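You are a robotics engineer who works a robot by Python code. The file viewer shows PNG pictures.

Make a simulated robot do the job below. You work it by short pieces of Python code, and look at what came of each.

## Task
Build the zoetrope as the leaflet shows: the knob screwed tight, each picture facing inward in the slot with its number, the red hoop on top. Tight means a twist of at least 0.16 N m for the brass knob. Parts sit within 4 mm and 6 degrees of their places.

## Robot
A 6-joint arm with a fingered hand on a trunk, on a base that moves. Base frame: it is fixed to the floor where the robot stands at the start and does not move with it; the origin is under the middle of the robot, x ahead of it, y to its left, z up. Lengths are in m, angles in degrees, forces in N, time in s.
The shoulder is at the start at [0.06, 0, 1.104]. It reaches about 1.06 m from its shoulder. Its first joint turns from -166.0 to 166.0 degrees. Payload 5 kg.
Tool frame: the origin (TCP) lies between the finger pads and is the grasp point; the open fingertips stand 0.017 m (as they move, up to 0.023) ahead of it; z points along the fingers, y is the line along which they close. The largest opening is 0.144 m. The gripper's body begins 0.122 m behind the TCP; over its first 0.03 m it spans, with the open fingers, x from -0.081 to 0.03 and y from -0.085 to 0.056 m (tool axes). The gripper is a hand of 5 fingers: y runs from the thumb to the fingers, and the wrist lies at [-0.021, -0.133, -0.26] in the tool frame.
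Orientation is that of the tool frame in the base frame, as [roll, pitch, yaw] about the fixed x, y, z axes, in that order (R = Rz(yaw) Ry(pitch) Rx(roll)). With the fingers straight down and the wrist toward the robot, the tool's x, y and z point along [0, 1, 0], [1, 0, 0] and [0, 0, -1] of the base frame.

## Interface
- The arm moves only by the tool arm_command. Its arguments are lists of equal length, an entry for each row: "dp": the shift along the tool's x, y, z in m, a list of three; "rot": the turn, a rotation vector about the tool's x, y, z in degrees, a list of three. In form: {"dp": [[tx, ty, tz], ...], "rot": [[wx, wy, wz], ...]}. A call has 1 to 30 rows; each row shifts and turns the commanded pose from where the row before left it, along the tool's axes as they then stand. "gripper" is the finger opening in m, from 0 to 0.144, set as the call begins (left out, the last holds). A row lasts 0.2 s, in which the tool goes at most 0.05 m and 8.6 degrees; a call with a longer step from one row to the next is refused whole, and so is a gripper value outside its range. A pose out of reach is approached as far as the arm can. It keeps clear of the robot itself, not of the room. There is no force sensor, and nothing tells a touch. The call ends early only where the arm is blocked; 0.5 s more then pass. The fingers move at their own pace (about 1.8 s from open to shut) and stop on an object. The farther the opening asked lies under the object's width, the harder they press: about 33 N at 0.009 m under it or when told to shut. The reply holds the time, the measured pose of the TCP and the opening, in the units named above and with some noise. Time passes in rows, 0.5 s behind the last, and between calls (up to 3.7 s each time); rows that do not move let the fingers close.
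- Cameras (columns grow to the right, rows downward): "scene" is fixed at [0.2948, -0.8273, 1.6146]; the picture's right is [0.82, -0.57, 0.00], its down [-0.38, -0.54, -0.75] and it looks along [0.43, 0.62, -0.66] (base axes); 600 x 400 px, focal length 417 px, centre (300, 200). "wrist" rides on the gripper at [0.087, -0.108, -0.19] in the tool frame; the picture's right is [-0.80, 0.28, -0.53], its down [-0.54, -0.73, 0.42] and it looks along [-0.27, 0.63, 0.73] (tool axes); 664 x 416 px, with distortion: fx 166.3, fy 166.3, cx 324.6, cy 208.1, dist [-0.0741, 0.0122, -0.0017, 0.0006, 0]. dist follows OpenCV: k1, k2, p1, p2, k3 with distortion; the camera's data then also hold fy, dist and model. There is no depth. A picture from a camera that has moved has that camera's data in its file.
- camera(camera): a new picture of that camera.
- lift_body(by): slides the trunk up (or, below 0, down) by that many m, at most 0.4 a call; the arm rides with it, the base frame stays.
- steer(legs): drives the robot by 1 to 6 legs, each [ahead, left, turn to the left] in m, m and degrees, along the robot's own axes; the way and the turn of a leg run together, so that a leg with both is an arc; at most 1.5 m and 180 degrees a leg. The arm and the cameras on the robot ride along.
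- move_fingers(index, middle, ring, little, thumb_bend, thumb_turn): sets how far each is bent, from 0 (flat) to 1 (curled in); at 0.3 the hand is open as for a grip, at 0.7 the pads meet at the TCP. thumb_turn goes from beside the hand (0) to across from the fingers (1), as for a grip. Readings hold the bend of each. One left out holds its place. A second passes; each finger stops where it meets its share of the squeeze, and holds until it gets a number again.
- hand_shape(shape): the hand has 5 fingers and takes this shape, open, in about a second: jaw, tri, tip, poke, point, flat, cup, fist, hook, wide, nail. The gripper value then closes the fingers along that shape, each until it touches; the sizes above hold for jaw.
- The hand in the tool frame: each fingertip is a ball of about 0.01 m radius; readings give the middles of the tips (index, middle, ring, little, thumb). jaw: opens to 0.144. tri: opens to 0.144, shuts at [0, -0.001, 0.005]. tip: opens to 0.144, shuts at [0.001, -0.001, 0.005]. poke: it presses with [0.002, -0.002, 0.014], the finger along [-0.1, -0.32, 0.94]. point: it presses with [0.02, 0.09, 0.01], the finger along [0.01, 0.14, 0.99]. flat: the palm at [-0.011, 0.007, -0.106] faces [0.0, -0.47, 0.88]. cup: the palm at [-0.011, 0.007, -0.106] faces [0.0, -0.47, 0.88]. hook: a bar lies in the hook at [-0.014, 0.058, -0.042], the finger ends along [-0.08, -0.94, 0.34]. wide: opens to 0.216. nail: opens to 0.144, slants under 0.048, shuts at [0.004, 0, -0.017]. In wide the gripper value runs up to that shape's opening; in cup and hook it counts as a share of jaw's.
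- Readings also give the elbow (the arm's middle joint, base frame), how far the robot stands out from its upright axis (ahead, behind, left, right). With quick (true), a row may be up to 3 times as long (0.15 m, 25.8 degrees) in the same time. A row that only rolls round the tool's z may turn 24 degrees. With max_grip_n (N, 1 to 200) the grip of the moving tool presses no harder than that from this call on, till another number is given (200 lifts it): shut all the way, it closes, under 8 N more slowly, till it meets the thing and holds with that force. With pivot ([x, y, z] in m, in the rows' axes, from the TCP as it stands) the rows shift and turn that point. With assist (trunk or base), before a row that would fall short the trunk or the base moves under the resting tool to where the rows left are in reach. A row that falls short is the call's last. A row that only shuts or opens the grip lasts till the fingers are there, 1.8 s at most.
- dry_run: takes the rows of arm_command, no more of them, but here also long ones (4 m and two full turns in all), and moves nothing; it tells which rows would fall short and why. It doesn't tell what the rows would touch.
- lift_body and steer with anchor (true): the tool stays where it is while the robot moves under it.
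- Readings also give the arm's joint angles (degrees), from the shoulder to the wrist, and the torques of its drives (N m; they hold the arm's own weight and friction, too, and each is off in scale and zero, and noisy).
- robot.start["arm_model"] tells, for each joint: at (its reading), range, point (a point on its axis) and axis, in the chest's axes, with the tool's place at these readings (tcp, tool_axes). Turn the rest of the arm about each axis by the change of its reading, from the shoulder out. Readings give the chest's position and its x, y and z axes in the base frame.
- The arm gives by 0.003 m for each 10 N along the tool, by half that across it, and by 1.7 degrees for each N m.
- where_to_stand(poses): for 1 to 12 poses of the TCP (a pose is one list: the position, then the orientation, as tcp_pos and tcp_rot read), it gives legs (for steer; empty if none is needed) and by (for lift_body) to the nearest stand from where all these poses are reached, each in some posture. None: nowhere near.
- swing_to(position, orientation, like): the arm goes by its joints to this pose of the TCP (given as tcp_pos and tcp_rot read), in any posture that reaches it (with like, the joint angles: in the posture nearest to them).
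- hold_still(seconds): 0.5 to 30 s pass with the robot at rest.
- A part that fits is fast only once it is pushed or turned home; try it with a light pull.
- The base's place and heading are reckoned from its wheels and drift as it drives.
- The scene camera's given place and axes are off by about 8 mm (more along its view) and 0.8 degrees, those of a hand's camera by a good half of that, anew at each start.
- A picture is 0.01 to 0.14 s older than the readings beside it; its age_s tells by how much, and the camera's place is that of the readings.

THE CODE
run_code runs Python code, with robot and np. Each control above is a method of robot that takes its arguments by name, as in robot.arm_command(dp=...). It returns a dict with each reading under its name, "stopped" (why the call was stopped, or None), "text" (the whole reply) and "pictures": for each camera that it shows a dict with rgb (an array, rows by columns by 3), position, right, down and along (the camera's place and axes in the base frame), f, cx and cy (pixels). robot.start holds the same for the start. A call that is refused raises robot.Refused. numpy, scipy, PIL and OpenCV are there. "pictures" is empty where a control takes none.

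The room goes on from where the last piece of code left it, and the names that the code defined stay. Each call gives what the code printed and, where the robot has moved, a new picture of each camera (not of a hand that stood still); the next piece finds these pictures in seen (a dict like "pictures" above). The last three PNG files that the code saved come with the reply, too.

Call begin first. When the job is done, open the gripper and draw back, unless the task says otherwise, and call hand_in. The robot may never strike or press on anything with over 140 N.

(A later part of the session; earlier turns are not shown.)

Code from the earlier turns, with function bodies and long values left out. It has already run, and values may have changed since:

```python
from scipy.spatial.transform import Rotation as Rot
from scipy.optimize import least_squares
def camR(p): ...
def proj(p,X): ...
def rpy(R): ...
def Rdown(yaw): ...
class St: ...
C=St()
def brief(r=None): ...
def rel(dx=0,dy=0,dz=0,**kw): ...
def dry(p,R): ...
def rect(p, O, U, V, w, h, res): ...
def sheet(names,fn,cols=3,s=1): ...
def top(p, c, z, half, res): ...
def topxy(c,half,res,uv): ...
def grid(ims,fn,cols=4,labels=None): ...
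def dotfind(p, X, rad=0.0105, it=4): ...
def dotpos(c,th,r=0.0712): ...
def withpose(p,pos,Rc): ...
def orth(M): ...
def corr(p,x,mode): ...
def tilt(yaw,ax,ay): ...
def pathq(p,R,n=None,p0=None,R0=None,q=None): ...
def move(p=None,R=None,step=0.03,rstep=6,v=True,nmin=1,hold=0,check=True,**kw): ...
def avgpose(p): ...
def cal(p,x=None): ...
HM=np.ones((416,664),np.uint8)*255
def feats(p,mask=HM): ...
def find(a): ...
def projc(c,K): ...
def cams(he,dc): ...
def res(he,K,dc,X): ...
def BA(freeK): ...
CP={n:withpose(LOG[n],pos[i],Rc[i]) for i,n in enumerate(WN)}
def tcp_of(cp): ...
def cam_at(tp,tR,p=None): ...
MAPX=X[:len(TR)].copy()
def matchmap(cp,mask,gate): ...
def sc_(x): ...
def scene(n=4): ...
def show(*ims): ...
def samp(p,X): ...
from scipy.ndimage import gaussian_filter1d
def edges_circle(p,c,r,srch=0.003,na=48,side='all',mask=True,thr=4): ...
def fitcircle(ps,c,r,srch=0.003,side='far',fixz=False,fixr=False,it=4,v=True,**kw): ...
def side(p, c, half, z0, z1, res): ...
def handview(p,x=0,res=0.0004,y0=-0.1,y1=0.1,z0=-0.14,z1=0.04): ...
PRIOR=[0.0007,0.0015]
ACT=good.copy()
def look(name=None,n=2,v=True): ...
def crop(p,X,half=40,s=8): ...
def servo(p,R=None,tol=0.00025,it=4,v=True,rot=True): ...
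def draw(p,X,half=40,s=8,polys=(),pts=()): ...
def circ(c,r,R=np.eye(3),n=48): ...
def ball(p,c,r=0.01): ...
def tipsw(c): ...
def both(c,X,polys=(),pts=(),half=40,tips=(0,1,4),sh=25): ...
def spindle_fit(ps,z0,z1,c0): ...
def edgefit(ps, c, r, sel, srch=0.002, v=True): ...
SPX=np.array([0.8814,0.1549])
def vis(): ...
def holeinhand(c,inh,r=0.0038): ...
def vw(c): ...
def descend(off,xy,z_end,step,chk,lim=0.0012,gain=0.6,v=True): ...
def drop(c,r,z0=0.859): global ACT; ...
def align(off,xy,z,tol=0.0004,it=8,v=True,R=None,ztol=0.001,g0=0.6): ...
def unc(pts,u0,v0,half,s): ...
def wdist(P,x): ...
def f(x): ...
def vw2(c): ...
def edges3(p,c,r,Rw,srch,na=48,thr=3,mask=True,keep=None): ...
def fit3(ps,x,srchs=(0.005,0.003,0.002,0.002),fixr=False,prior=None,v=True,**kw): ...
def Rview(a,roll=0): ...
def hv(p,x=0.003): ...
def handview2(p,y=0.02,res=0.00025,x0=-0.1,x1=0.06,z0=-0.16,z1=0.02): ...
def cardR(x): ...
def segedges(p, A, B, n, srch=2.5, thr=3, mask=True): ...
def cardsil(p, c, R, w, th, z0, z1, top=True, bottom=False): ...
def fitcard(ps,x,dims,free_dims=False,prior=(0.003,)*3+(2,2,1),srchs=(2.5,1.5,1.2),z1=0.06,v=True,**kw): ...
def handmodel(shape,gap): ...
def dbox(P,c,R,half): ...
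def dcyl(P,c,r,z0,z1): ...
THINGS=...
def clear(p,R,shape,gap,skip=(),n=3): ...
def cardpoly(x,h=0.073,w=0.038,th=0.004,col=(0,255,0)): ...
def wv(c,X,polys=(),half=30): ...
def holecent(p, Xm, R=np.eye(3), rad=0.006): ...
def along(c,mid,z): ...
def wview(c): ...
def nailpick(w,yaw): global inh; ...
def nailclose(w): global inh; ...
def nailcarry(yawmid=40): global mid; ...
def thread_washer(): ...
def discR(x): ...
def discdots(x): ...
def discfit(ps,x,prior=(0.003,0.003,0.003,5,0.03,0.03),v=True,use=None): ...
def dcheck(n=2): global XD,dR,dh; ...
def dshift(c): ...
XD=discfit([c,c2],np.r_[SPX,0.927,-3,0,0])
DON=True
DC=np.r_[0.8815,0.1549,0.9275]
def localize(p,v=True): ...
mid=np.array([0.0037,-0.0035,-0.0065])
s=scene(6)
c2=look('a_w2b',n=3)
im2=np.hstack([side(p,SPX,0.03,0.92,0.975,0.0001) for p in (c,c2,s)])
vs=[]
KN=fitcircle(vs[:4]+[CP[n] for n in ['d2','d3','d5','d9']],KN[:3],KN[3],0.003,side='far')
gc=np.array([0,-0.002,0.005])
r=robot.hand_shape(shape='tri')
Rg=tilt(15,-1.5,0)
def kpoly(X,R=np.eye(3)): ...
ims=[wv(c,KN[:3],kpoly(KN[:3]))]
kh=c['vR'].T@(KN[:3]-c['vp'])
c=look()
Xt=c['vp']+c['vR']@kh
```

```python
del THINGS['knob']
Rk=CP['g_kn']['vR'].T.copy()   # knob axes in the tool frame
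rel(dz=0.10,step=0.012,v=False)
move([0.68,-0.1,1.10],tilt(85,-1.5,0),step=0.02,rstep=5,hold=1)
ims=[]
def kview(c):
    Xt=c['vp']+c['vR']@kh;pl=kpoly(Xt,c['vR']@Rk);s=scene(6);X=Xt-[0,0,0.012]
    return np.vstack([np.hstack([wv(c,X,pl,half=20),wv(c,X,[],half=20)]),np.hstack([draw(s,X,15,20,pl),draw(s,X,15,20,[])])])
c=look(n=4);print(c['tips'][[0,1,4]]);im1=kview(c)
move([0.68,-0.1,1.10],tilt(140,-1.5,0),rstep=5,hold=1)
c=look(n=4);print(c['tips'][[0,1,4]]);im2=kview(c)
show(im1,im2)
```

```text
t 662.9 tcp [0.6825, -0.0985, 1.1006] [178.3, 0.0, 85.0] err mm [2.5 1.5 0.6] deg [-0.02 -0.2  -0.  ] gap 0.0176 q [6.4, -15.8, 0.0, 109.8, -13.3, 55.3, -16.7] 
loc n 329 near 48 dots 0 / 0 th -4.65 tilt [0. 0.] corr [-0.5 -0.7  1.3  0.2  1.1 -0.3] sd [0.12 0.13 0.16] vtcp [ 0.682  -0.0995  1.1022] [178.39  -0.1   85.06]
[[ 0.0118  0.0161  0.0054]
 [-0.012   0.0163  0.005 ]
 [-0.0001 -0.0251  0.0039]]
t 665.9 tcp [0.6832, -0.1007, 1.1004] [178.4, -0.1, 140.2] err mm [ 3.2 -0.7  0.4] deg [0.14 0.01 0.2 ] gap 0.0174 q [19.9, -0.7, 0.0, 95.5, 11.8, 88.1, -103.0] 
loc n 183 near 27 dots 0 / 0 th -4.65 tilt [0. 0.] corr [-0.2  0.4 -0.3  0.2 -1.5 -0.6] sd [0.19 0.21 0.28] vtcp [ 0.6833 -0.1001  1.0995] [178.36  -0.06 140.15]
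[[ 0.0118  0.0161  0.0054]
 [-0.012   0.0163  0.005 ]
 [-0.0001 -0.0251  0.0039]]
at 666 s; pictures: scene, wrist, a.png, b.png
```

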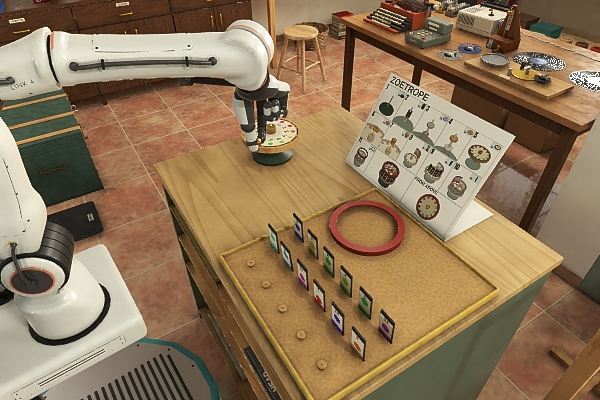

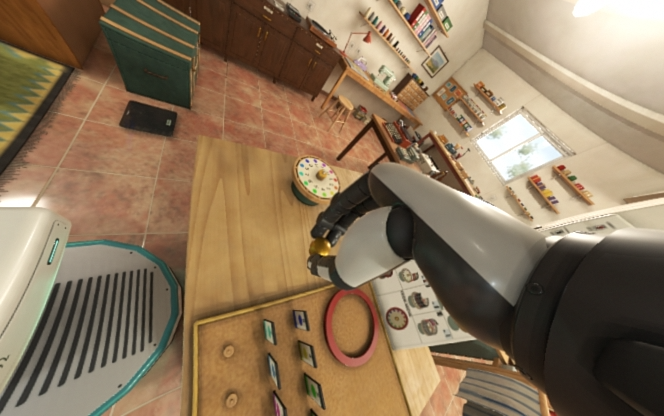

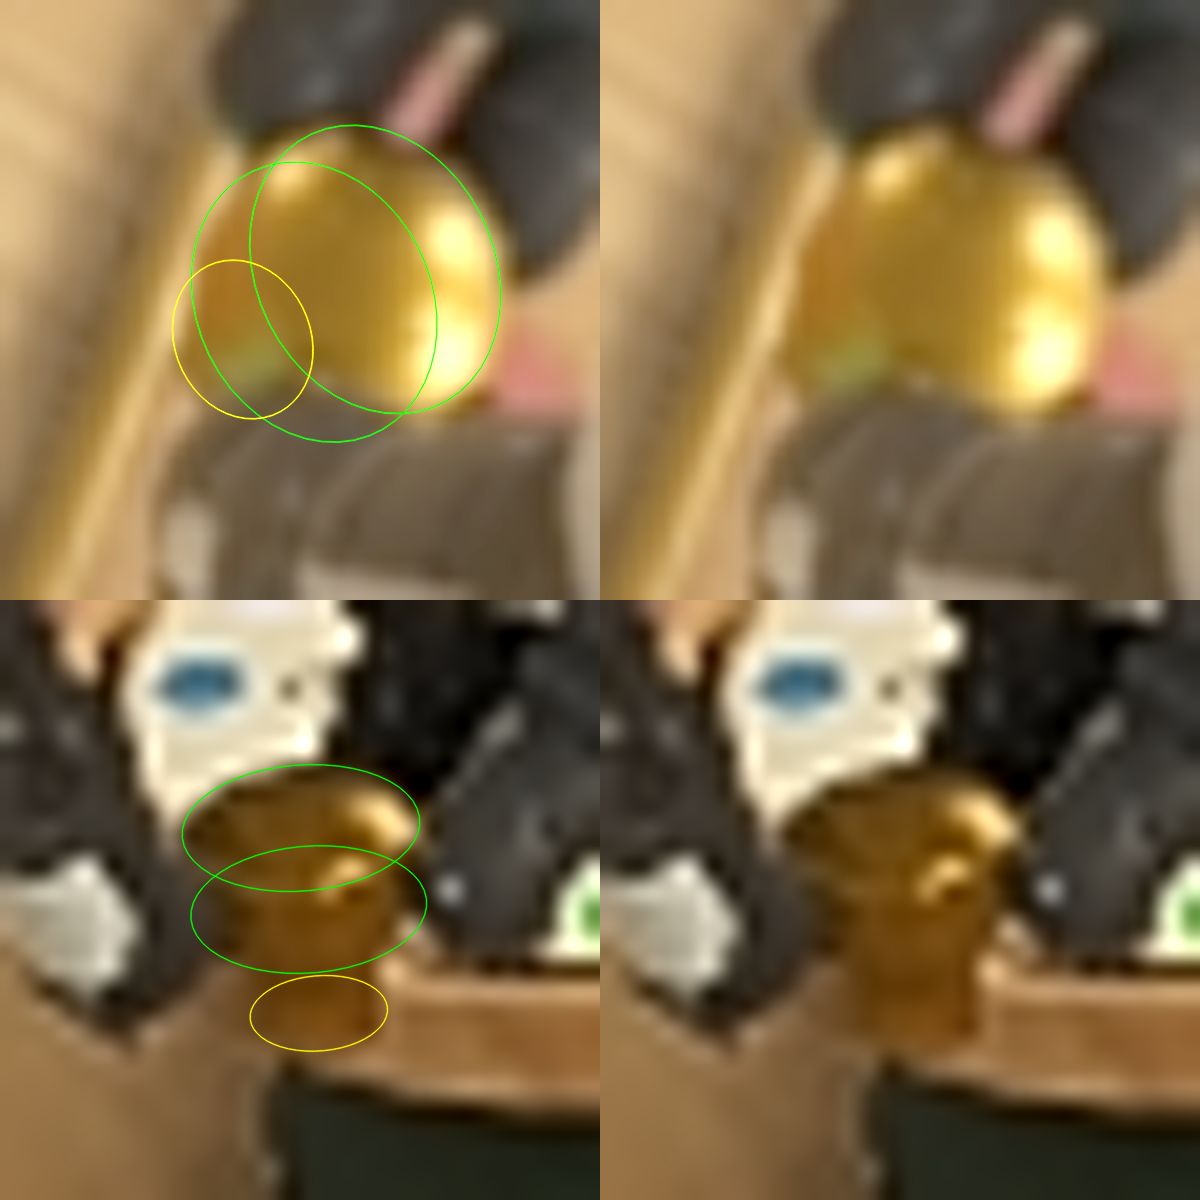

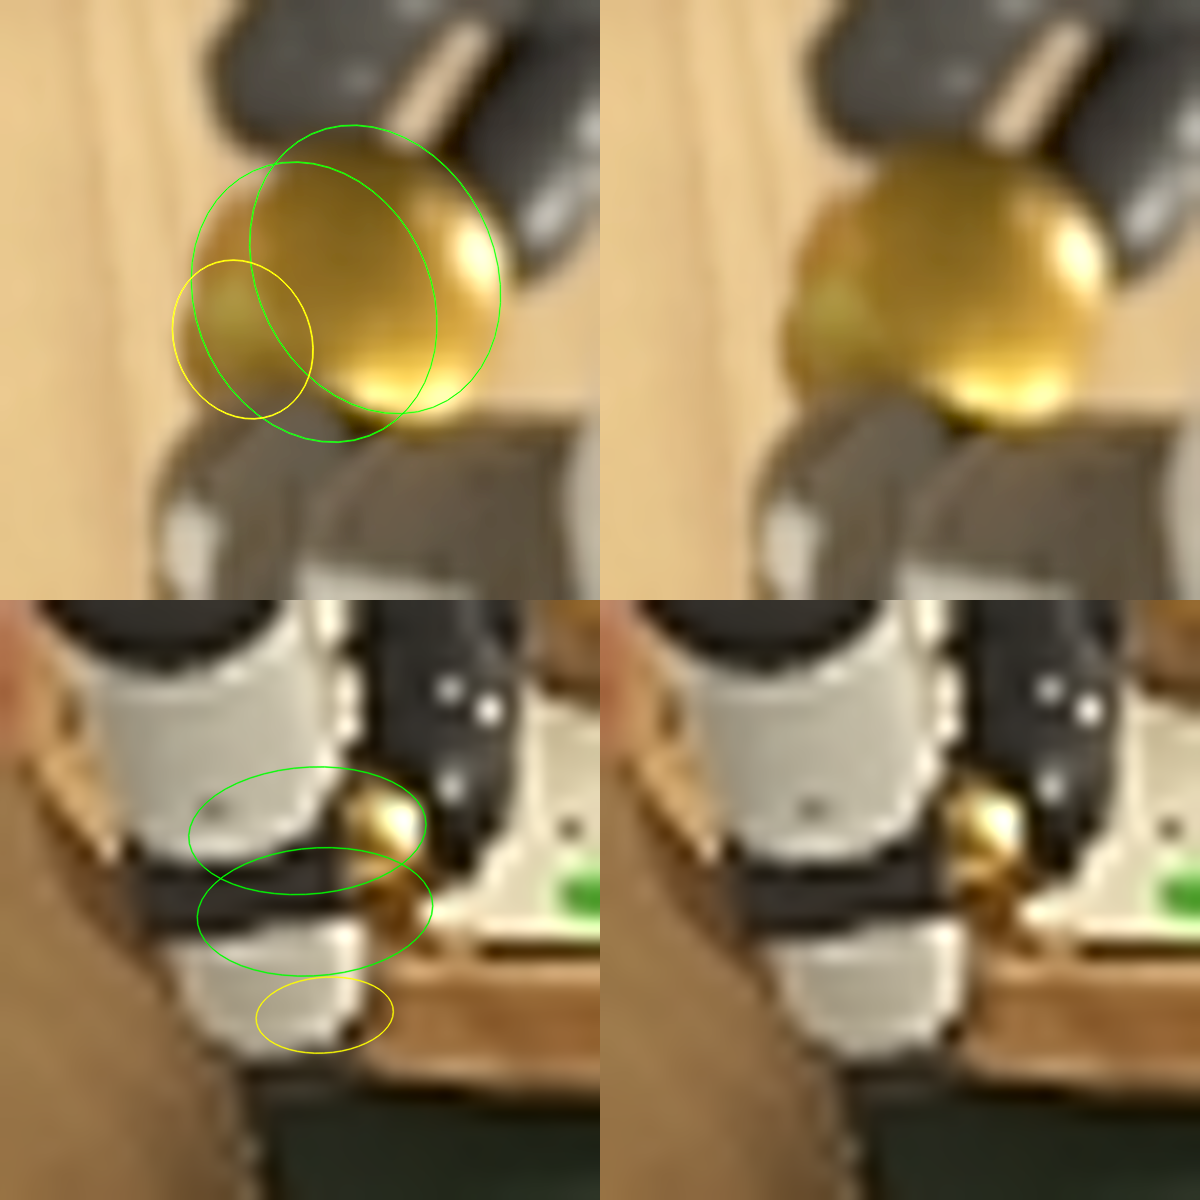

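```python
kh=kh+[0,-0.0007,0];kb=kh-0.0253*Rk[:,2];print(kh,kb)
Rg=tilt(165,-1.5,0)
move(np.r_[SPX,0.985]-Rg@kb,Rg,step=0.02,hold=1)
c=look()
c=align(kb,SPX,0.9645,tol=0.0005,it=12,g0=0.5,v=False,R=Rg)
def tq(n=4):
    T=[robot.hold_still(seconds=0.5) for i in range(n)];C.last=T[-1];return np.mean([t['joint torques'] for t in T],0)
T0=tq();print(T0)
def kv(c):
    Xt=c['vp']+c['vR']@kh;pl=kpoly(Xt,c['vR']@Rk);s=scene(3);X=Xt-[0,0,0.015]
    return np.vstack([wv(c,X,pl,half=20),draw(s,X,15,20,pl)])
ims=[kv(c)]
for k in range(7):
    P=c['vp']+c['vR']@kb
    move(C.p+np.r_[0.5*(SPX-P[:2]),-0.0015],v=False);T=tq(2);c=look(v=False);P=c['vp']+c['vR']@kb
    print('z %.4f'%P[2],((P[:2]-SPX)*1000).round(1),'lag',((C.p-c['vp'])*1000).round(1),'dT',(T-T0).round(2),(c['tips'][[0,1,4]].ravel()*1000).round(1))
    if T[1]-T0[1]>2.2: break
ims.append(kv(c));show(np.hstack(ims))
```

```text
[-0.0001 -0.0025 -0.0008] [-0.0001 -0.0032  0.0244]
t 670.1 tcp [0.8835, 0.1584, 1.0075] [178.3, 0.2, 165.1] err mm [ 1.6  1.  -2. ] deg [ 0.14 -0.24  0.1 ] gap 0.018 q [-7.3, 43.7, 0.0, 46.4, 9.5, 90.9, -99.4] 
loc n 124 near 26 dots 9 / 10 th -4.70 tilt [0.02 0.09] corr [ 0.1  0.9  0.3  0.5  1.5 -0.7] sd [0.1  0.11 0.16] vtcp [0.8835 0.1591 1.0072] [178.41   0.11 165.09]
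  align 4 err [-0.16 -0.15  0.13] [-0.07  0.19 -0.06]
[ -2.165  -36.95    -0.2125 -16.945    2.3875   0.485    0.1425]
z 0.9631 [-0.1  0.7] lag [-1.8 -1.4 -0.2] dT [-0.26 -0.26  0.02 -0.19  0.01 -0.02  0.03] [ 13.1  15.4   5.1 -11.8  15.1   4.8  -0.1 -25.9   3.9]
z 0.9620 [-0.9  0.4] lag [-0.9 -1.4 -0.7] dT [-0.16  0.6  -0.02  0.25 -0.12  0.12  0.07] [ 13.1  15.4   5.1 -11.8  15.1   4.8  -0.1 -25.9   3.9]
z 0.9602 [-0.8 -0.2] lag [-0.6 -1.  -0.4] dT [-0.34 -0.52  0.05  0.16 -0.02  0.19  0.02] [ 13.1  15.4   5.1 -11.8  15.1   4.8  -0.4 -26.2   4.9]
z 0.9592 [-0.3 -0.3] lag [-0.7 -0.9 -0.9] dT [-0.17 -0.32 -0.26  0.04  0.    0.02  0.04] [ 13.1  15.4   5.1 -11.8  15.1   4.8  -0.4 -26.2   4.9]
z 0.9566 [0.2 0.2] lag [-1.1 -1.2  0.2] dT [-0.58 -0.45 -0.16 -0.05  0.13  0.12  0.05] [ 13.1  15.4   5.1 -11.8  15.1   4.8   0.3 -25.8   5.5]
z 0.9556 [ 0.2 -0.8] lag [-1.2 -0.3 -0.2] dT [-0.44 -0.67 -0.1   0.01 -0.05  0.34  0.06] [ 13.   15.9   5.4 -11.8  15.9   5.9   0.2 -25.4   3.4]
z 0.9552 [ 0.2 -0.4] lag [-1.3 -0.3 -1.4] dT [-1.03  0.59  0.02  0.66  0.03  0.63  0.08] [ 12.4  14.9   5.7 -11.8  15.9   5.9   0.2 -25.4   3.4]
at 686 s; pictures: scene, wrist, a.png
```

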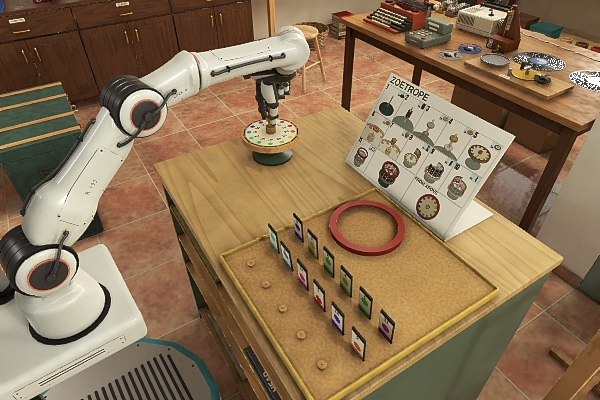

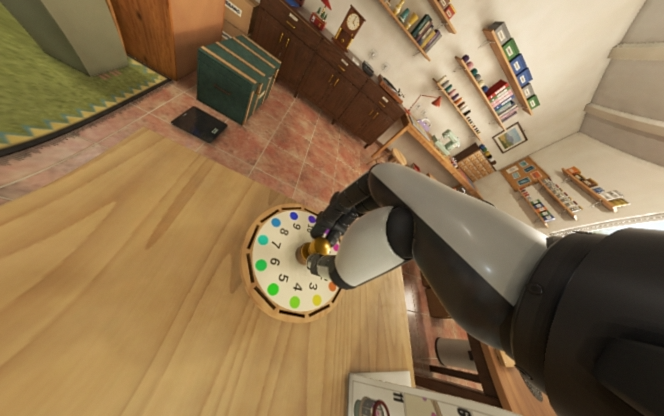

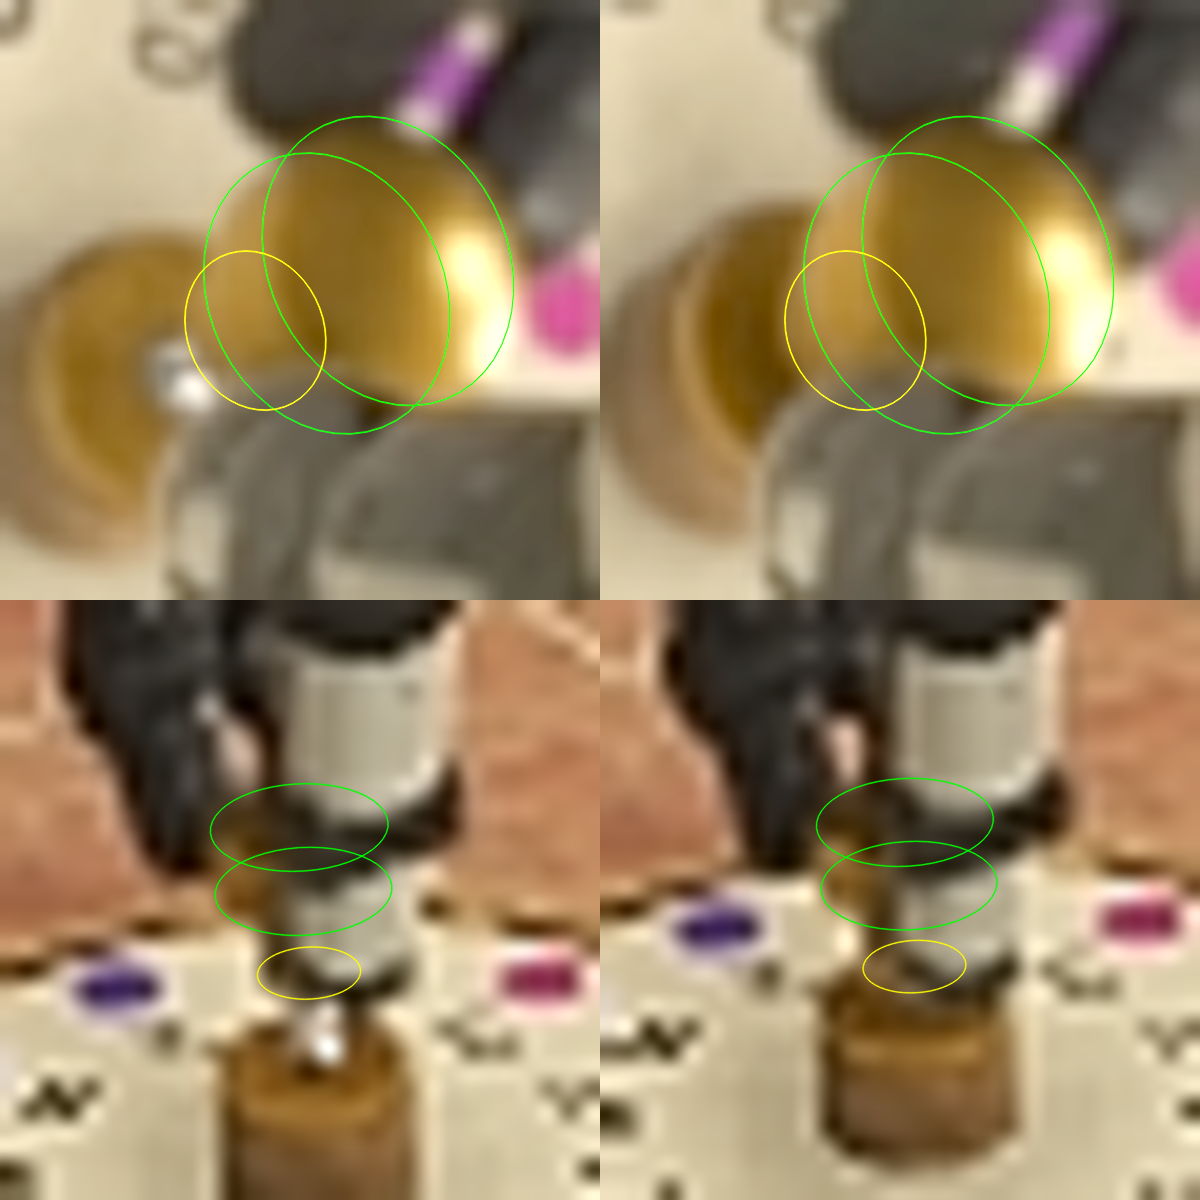

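```python
import inspect
r=robot.hold_still(seconds=0.5)
print(r['text'])
```

```text
time: 686.9
tcp_pos: [0.883, 0.1571, 0.98]
tcp_rot: [178.3, 0.2, 165.1]
finger_gap: 0.0165
shape: tri
bend: [0.67, 0.67, 1.0, 1.0, 0.63, 1.0]
fingertips: [[0.0124, 0.0149, 0.0057], [-0.0118, 0.0159, 0.0059], [-0.036, -0.0062, -0.0928], [-0.0519, -0.0078, -0.1001], [0.0002, -0.0254, 0.0034]]
joint angles: [-7.1, 42.7, 0.0, 51.8, 12.1, 86.4, -100.5]
joint torques: [-3.14, -36.55, -0.22, -15.64, 2.44, 1.12, 0.26]
elbow: [0.4571, -0.0357, 1.2317]
trunk travel left (down, up): [-0.405, 0.185]
robot x, y, heading: [0.1301, -0.0655, -0.0]
stands out: [0.847, 0.319, 0.319, 0.319]
chest position: [0.1306, -0.0692, 0.9974]
chest axes: [[1.0, -0.0002, -0.0018], [0.0002, 1.0, -0.0008], [0.0018, 0.0008, 1.0]]
at 687 s; pictures: scene, wrist
```

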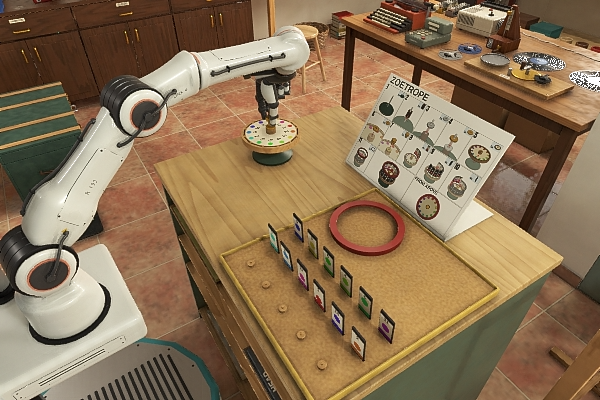

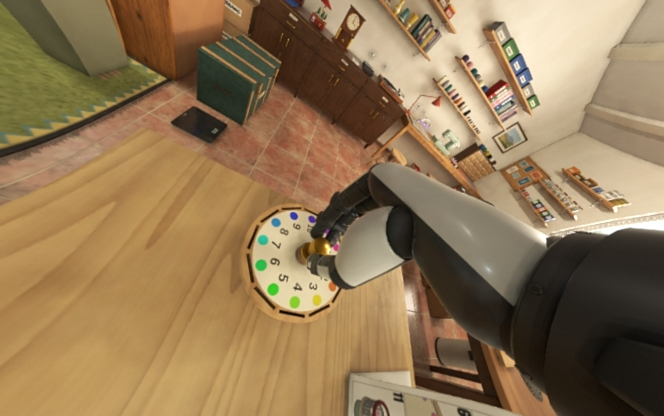

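```python
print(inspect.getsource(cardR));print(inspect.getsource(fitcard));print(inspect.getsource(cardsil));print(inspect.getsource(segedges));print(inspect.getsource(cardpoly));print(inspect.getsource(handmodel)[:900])
c=look('kn_s0',n=2)
Xb=c['vp']+c['vR']@kb;print(Xb,SPX,C.p,rpy(C.R))
show(kv(c))
print(tq(2))
```

```text
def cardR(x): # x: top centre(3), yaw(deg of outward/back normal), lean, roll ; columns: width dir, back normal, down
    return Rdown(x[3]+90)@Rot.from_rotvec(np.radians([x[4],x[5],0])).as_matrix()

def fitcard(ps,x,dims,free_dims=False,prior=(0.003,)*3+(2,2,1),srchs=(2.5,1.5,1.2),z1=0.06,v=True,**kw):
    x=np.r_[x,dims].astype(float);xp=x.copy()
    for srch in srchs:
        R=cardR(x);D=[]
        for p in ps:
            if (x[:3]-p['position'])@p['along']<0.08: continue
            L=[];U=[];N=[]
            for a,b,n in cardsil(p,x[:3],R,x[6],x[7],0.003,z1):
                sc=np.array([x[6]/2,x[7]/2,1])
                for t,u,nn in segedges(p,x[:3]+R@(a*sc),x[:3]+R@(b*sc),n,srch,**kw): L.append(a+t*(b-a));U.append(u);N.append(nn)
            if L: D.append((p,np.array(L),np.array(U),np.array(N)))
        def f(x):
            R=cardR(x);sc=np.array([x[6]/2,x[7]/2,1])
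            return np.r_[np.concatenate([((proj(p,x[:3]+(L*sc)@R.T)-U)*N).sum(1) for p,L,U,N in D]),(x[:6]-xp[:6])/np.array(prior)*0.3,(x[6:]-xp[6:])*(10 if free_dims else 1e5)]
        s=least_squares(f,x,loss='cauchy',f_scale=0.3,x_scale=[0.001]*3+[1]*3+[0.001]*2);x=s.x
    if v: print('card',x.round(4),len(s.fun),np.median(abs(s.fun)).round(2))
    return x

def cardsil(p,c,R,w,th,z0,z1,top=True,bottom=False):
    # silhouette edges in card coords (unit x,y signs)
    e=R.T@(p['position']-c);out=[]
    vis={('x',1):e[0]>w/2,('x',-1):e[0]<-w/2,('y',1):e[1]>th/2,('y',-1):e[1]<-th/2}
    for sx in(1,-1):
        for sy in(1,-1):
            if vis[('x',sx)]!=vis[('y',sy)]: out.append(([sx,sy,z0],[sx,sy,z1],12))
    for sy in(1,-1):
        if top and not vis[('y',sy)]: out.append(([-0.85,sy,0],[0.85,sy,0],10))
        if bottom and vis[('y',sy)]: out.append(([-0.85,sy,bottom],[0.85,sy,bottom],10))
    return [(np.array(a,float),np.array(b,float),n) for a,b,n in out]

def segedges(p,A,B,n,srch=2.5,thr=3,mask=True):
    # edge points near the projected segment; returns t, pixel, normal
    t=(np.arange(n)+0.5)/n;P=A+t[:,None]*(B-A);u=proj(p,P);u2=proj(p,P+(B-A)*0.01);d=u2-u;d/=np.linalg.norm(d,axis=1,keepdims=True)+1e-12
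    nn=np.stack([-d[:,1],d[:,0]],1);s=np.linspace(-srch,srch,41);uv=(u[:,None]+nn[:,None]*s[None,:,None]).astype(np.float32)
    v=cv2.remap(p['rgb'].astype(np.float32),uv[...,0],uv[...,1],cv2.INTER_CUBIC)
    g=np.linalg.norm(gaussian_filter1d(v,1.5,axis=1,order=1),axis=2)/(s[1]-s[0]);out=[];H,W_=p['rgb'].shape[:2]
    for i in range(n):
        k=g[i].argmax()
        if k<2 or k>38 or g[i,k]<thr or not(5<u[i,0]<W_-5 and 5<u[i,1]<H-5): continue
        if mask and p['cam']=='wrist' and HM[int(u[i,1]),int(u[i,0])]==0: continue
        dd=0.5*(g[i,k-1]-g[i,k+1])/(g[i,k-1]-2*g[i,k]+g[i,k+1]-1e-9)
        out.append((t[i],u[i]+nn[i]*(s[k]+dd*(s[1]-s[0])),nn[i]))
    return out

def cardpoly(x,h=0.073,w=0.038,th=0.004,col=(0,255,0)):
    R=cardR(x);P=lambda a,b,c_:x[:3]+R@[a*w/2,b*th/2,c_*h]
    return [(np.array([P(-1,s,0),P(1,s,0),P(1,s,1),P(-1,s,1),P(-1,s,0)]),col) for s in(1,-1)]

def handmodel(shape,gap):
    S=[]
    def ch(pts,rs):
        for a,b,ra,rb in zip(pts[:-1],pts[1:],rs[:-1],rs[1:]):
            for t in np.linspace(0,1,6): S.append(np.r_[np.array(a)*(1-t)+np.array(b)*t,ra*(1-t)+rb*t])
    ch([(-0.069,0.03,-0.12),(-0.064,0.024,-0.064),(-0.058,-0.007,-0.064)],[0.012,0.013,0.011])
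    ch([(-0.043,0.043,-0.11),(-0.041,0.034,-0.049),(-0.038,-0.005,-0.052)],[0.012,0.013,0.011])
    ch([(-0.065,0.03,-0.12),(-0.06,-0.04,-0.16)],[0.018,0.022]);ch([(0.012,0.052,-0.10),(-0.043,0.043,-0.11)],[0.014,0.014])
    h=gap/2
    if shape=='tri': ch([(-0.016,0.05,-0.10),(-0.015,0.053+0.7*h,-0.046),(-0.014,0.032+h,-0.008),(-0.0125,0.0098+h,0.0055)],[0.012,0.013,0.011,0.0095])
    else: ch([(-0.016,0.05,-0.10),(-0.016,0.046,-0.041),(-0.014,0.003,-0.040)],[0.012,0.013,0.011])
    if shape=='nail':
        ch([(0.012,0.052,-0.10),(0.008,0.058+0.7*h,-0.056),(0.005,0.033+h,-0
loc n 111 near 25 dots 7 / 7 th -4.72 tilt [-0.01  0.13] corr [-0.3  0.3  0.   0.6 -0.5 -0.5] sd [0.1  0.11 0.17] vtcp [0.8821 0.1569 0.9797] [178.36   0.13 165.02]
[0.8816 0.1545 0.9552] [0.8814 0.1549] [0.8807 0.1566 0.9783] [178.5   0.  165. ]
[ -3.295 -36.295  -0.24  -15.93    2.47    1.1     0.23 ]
at 688 s; pictures: scene, wrist, a.png
```

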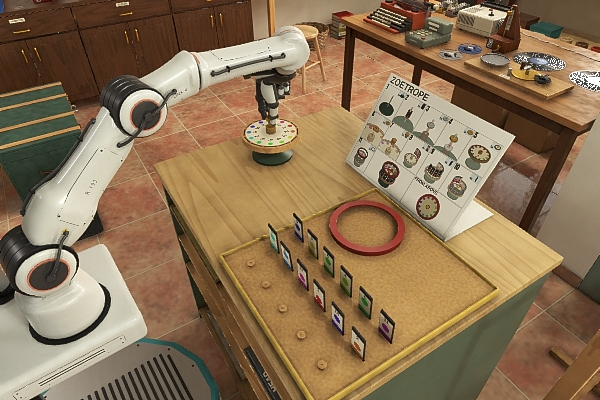

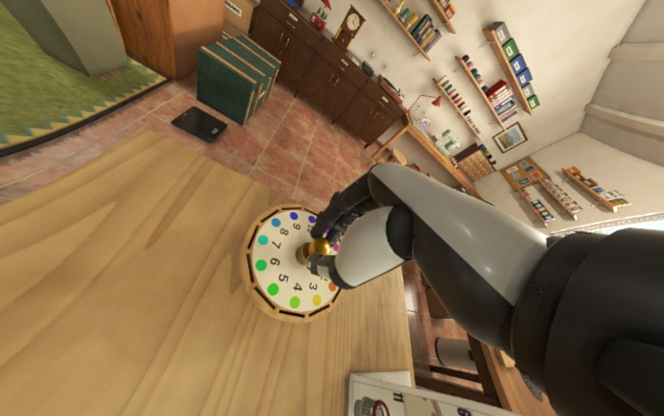

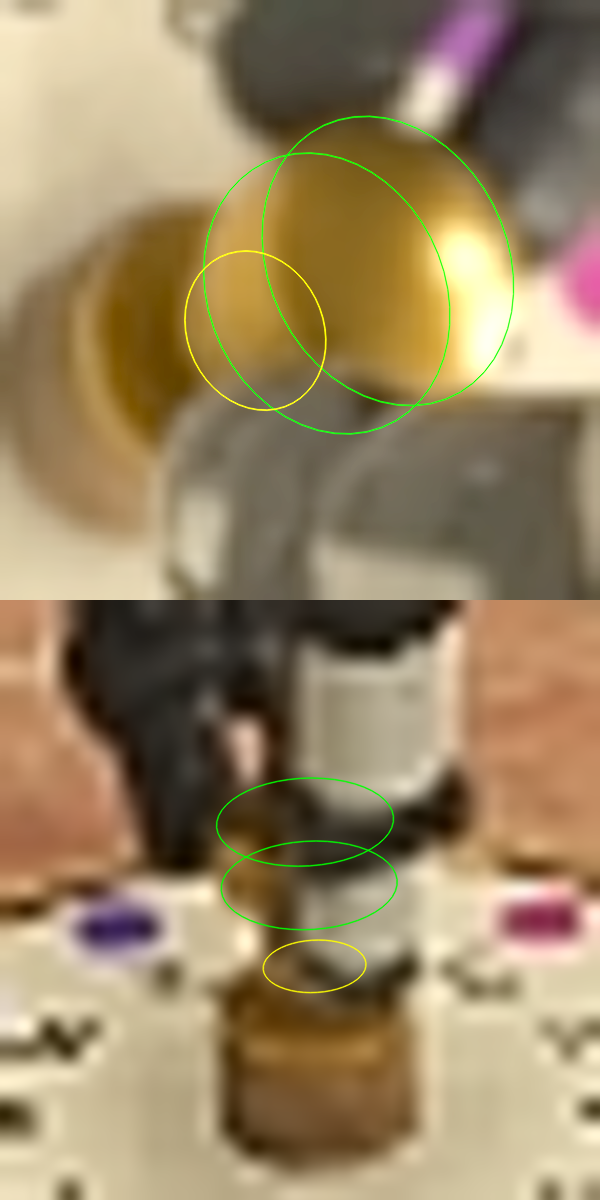

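```python
C.yaw=165.
def twist(dy,n,dz=0.0,gain=0.5,v=True,off=None,ax=-1.5,**kw):
    off=kh+np.array([0,0,0.006]) if off is None else off
    c=look(n=1,v=False)
    for i in range(n):
        P=c['vp']+c['vR']@off;e=SPX[:2]-P[:2]
        Rn=Rot.from_euler('z',dy,degrees=True).as_matrix()@C.R
        piv=C.p+C.R@off
        move(piv-Rn@off+np.r_[gain*e,dz],Rn,v=False,rstep=5,**kw);C.yaw+=dy
        c=look(n=1,v=False);P=c['vp']+c['vR']@off;T=C.last['joint torques']
        if v: print('yaw %.0f vy %.1f'%(C.yaw,rpy(c['vR'])[2]),'xy',((P[:2]-SPX[:2])*1000).round(1),'zb %.4f'%(c['vp']+c['vR']@kb)[2],'lag',((C.p-c['vp'])*1000).round(1),'th %.1f'%c['th'],c['nd'],'T',np.round(np.array(T)-T0,2)[[0,1,3,4,5,6]],'tips',(c['tips'][[0,1,4]]*1000).round(1).tolist())
    return c
move(C.p+[0,0,-0.001],v=False)
print(tq(2)-T0)
c=twist(-15,3,dz=-0.0001)
show(kv(c))
```

```text
[ 0.905   2.345   0.1975  1.66   -0.7225 -0.04   -0.0325]
yaw 150 vy 150.2 xy [ 0.1 -0.1] zb 0.9549 lag [-1.4 -0.4 -2.2] th -4.7 8 T [ 0.8   3.61  0.55 -0.88 -0.92 -0.06] tips [[12.4, 14.9, 5.7], [-12.6, 15.0, 5.2], [0.5, -24.9, 4.8]]
yaw 135 vy 134.8 xy [ 0.2 -0.1] zb 0.9549 lag [-1.6 -0.3 -2.3] th -4.8 7 T [ 1.    5.34 -0.36 -1.63 -2.12 -0.12] tips [[12.6, 15.2, 6.6], [-12.6, 15.0, 5.2], [0.5, -24.9, 4.8]]
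yaw 120 vy 120.3 xy [0.7 0. ] zb 0.9546 lag [-2.1 -0.4 -2.1] th -4.7 8 T [ 0.66  6.83 -0.04 -2.15 -2.76 -0.12] tips [[12.6, 15.2, 6.6], [-12.6, 15.0, 5.2], [0.5, -24.9, 4.8]]
at 692 s; pictures: scene, wrist, a.png
```

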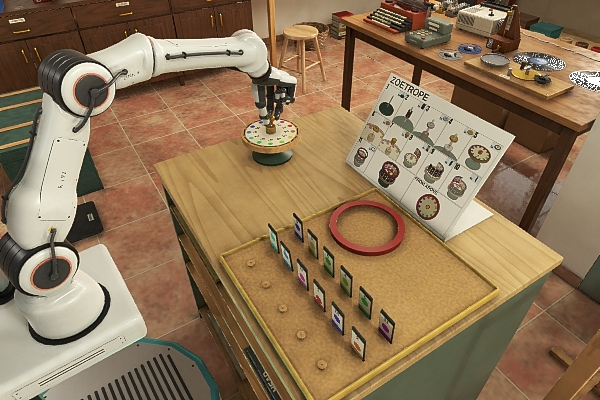

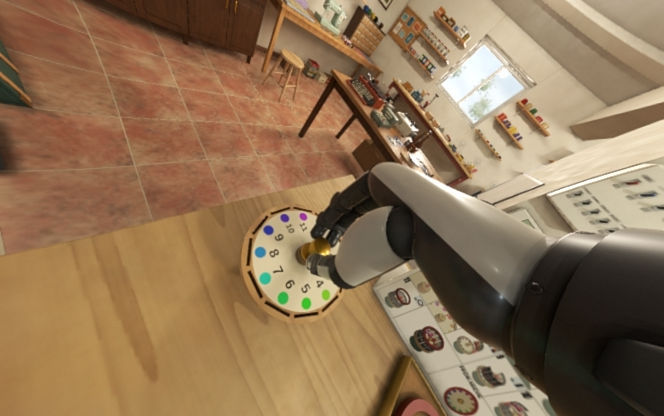

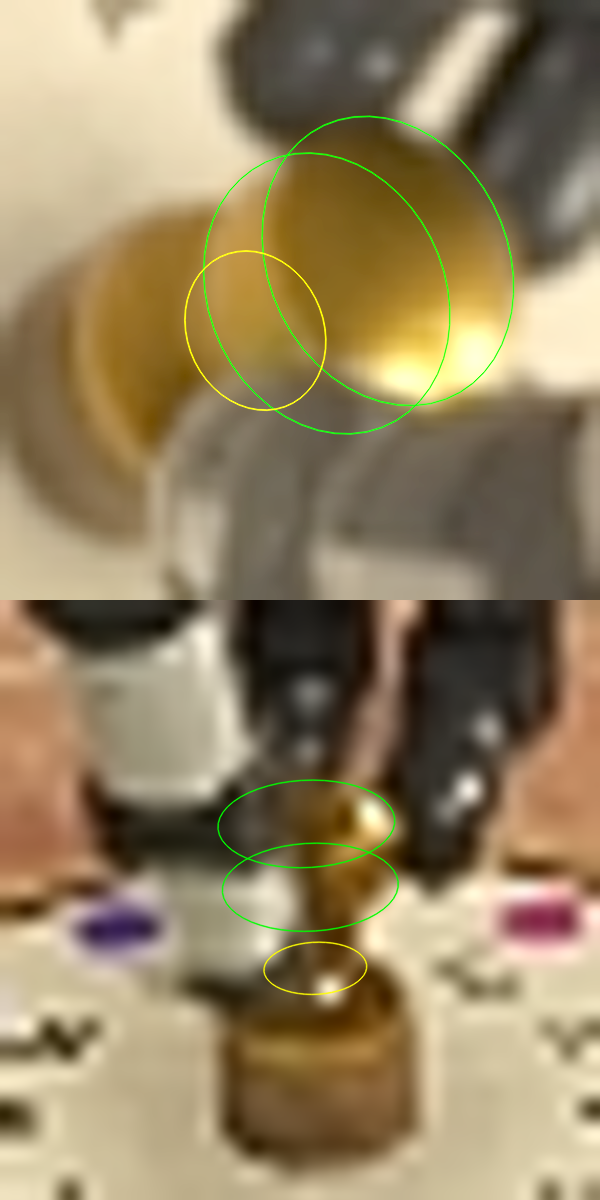

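```python
c=twist(-15,6,dz=-0.00012)
show(kv(c));brief()
```

```text
yaw 105 vy 105.0 xy [ 0.2 -0.1] zb 0.9546 lag [-2.  -0.2 -2.2] th -4.6 7 T [ 0.28  6.8   1.43 -2.58 -1.94 -0.11] tips [[12.6, 15.2, 6.6], [-12.6, 15.0, 5.2], [0.5, -24.9, 4.8]]
yaw 90 vy 90.3 xy [0.8 0.1] zb 0.9547 lag [-2.6 -0.4 -2.4] th -4.7 8 T [ 0.62  7.86  0.04 -3.24 -2.5  -0.07] tips [[12.6, 15.2, 6.6], [-13.3, 15.0, 5.9], [0.5, -24.9, 4.8]]
yaw 75 vy 75.1 xy [ 0.4 -0.1] zb 0.9548 lag [-2.7 -0.2 -2.6] th -4.7 7 T [ 0.08  7.11  1.05 -3.5  -1.42 -0.19] tips [[12.6, 15.2, 6.6], [-12.5, 15.5, 6.6], [0.5, -24.9, 4.8]]
yaw 60 vy 60.2 xy [-0.1 -0.1] zb 0.9551 lag [-2.4 -0.2 -3. ] th -4.7 8 T [-0.94  4.79  0.98 -3.86 -0.94 -0.16] tips [[12.0, 16.2, 6.1], [-12.5, 15.5, 6.6], [0.5, -24.9, 4.8]]
yaw 45 vy 44.9 xy [-0.2 -0.3] zb 0.9547 lag [-2.2  0.1 -2.8] th -4.7 7 T [-0.81  3.45  1.98 -4.12 -0.54 -0.34] tips [[12.0, 16.2, 6.1], [-12.5, 15.5, 6.6], [0.5, -24.9, 4.8]]
yaw 30 vy 30.2 xy [0.4 0.1] zb 0.9548 lag [-2.7 -0.2 -3. ] th -4.7 8 T [-1.13  1.63  3.41 -3.9  -0.82 -0.16] tips [[11.0, 14.6, 5.9], [-12.5, 15.5, 6.6], [-1.6, -24.9, 5.3]]
t 697.8 tcp [0.8819, 0.1534, 0.9779] [178.6, -0.1, 30.1] err mm [1.6 0.6 1.6] deg [ 0.14 -0.04  0.1 ] gap 0.0159 q [-28.8, 44.6, 0.0, 48.7, -71.3, 104.5, 58.3]
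at 698 s; pictures: scene, wrist, a.png
```

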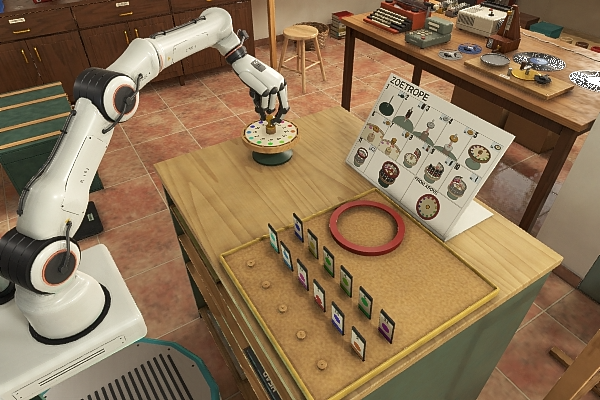

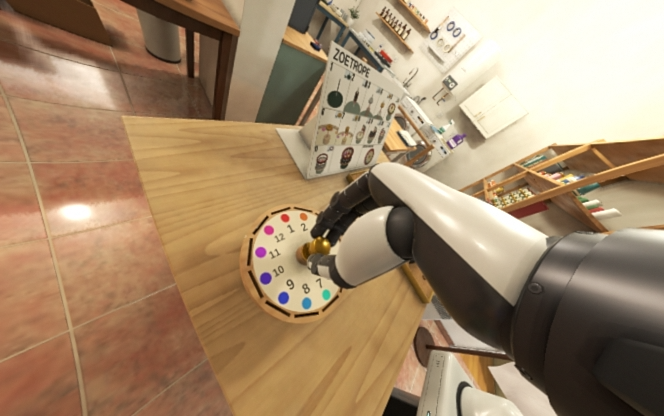

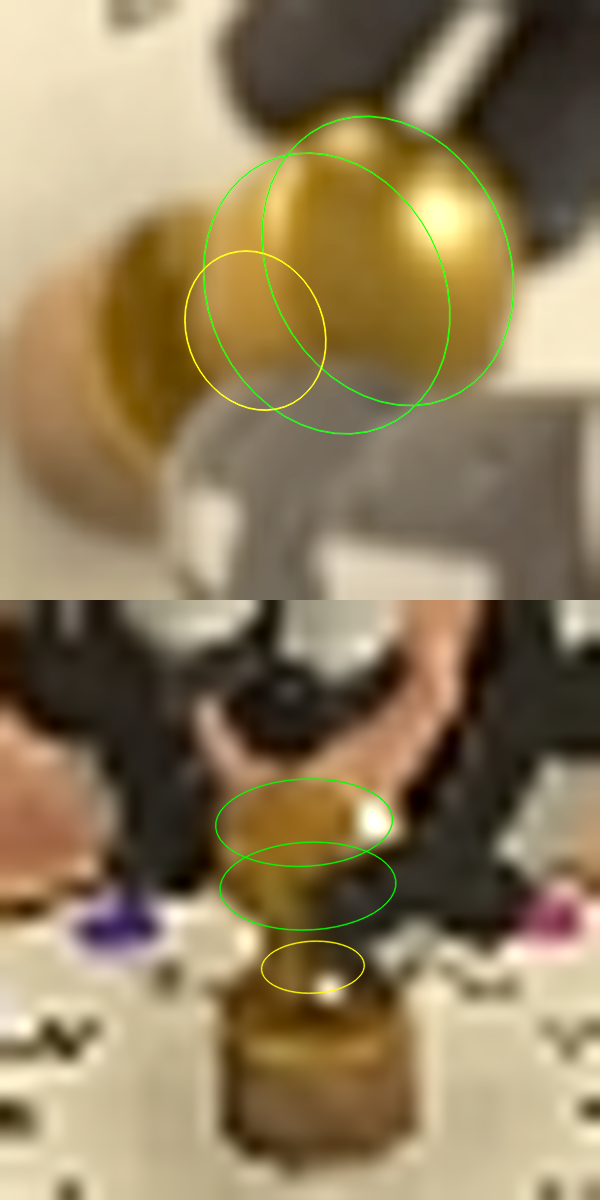

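```python
print(tq(2))
move(C.p+[0,0,0.001],v=False);print(tq(2))
move(C.p+[0,0,0.001],v=False);print(tq(2));c=look(n=1);print(c['tips'][[0,1,4]])
move(gripper=0.046,hold=3)
c=look('kn_s1',n=3)
X=np.r_[SPX[:2],0.9548+0.0253];pl=kpoly(X);s=scene(4)
show(np.vstack([wv(c,X-[0,0,0.015],pl,half=20),draw(s,X-[0,0,0.015],15,20,pl)]))
```

```text
[ -2.925 -34.495  -0.37  -14.1    -1.4    -0.065  -0.13 ]
[ -3.825 -36.29   -0.25  -15.28   -1.425  -0.615   0.095]
[ -3.645 -38.17   -0.145 -16.49   -1.955  -1.51    0.19 ]
loc n 100 near 32 dots 8 / 8 th -4.65 tilt [-0.03 -0.06] corr [ 0.5 -0.5  0.5  1.4  0.2  0.5] sd [0.12 0.1  0.15] vtcp [0.8835 0.1527 0.979 ] [178.54  -0.    30.11]
[[ 0.012   0.0148  0.0063]
 [-0.0133  0.015   0.0053]
 [-0.0001 -0.0243  0.0033]]
t 703.3 tcp [0.8827, 0.1539, 0.9799] [178.6, 0.0, 30.2] err mm [2.4 1.1 1.6] deg [0.09 0.05 0.2 ] gap 0.0457 q [-28.7, 44.8, 0.0, 48.2, -71.4, 104.8, 57.8] 
loc n 132 near 44 dots 8 / 8 th -4.66 tilt [ 0.   -0.09] corr [ 1.  -0.9  0.1  0.4  0.2 -0.8] sd [0.12 0.09 0.14] vtcp [0.8834 0.1527 0.9796] [178.62   0.01  30.1 ]
at 703 s; pictures: scene, wrist, a.png
```

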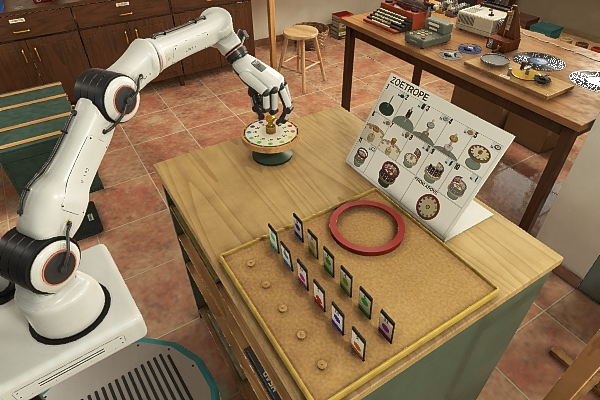

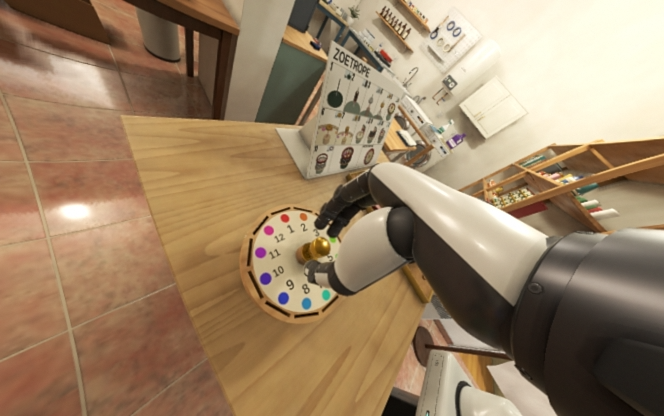

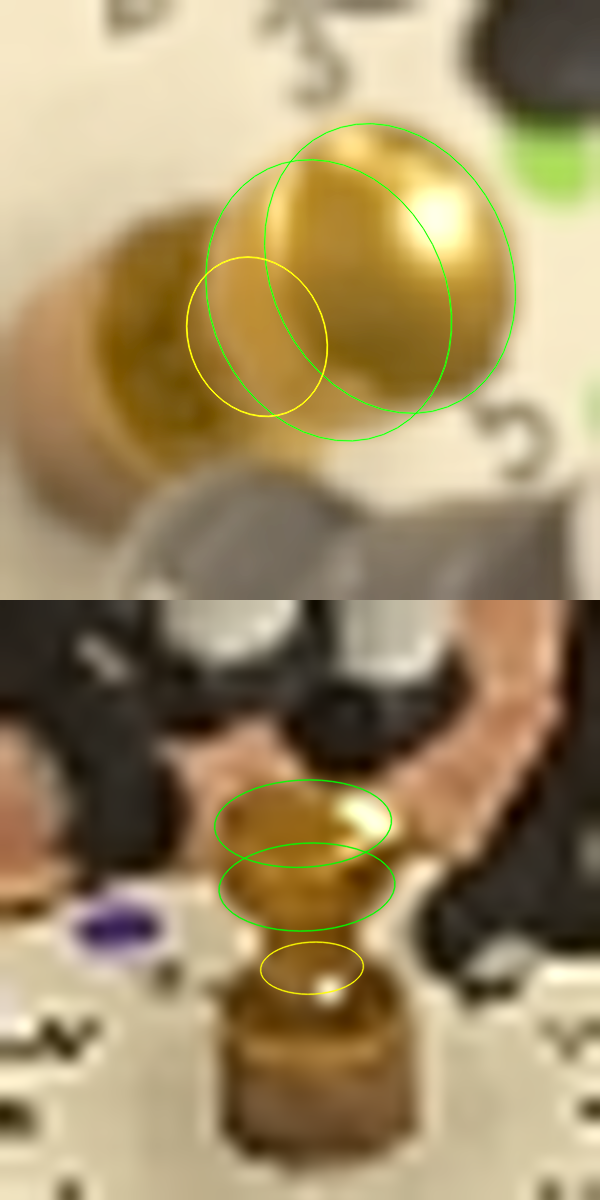

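```python
print('free',tq(2))
KO=kh+np.array([0,0,0.006])
def back(yaw,dz=0):
    Rn=tilt(yaw,-1.5,0);piv=C.p+C.R@KO
    n=int(np.ceil(abs(yaw-C.yaw)/45))
    for y in np.linspace(C.yaw,yaw,n+1)[1:]:
        Rn=tilt(y,-1.5,0);move(piv-Rn@KO+[0,0,dz],Rn,v=False,rstep=8)
    C.yaw=yaw
def knobz(c,z0):
    # far rim of the head, centre fixed on the spindle
    z=z0
    for it in range(3):
        X=np.r_[SPX[:2],z];d=X[:2]-c['position'][:2];d/=np.linalg.norm(d);a0=np.arctan2(d[1],d[0])
        rs=np.linspace(0.0136-0.003,0.0136+0.003,41);out=[]
        for a in a0+np.radians(np.linspace(-100,100,21)):
            P=X+np.outer(rs,[np.cos(a),np.sin(a),0]);v,uv=samp(c,P[None]);v=v[0]
            b=v[:,2]/(v[:,0]+1);g=gaussian_filter1d(b,1.5,order=1);k=g.argmax()
            if v[-1].max()>150 and b[-1]>0.7 and 2<k<38: out.append((a,rs[k]))
        o=np.array(out);A=np.stack([np.cos(o[:,0]-a0),np.sin(o[:,0]-a0),np.ones(len(o))],1)
        s=least_squares(lambda x:np.r_[(A@x-o[:,1])/0.0002,(x[2]-0.0134)/0.0001],[0,0,0.0136],loss='cauchy',x_scale=0.001).x
        e=X-c['position'];z+=s[0]*(-e[2])/np.linalg.norm(e[:2])
    return z,s[1],s[2],len(o)
print(knobz(CP['kn_s1'],0.980))
back(165)
c=look(n=3);print(knobz(c,0.98),tq(2))
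ZK=0.9801
c=align(kh,SPX[:2],ZK,R=tilt(165,-1.5,0),v=False)
X=np.r_[SPX[:2],ZK];pl=kpoly(X);s=scene(4)
show(np.vstack([wv(c,X-[0,0,0.015],pl,half=20),draw(s,X-[0,0,0.015],15,20,pl)]))
```

```text
free [ -1.995 -36.465  -0.185 -15.89   -2.245  -1.21    0.12 ]
(np.float64(0.9794251424356065), np.float64(0.0006823884356437086), np.float64(0.013399905469461591), 14)
loc n 117 near 23 dots 7 / 7 th -4.74 tilt [0.   0.11] corr [-0.8  0.8  0.2  0.6 -1.3 -0.5] sd [0.1  0.11 0.16] vtcp [0.8813 0.1574 0.9791] [178.4   -0.01 165.37]
(np.float64(0.979603490073768), np.float64(-0.0010383599692871653), np.float64(0.013055485796273969), 15) [ -2.105 -36.83   -0.105 -16.27    2.27    0.485   0.165]
  align 4 err [-0.27  0.01 -0.74] [-0.09 -0.21 -0.17]
at 712 s; pictures: scene, wrist, a.png
```

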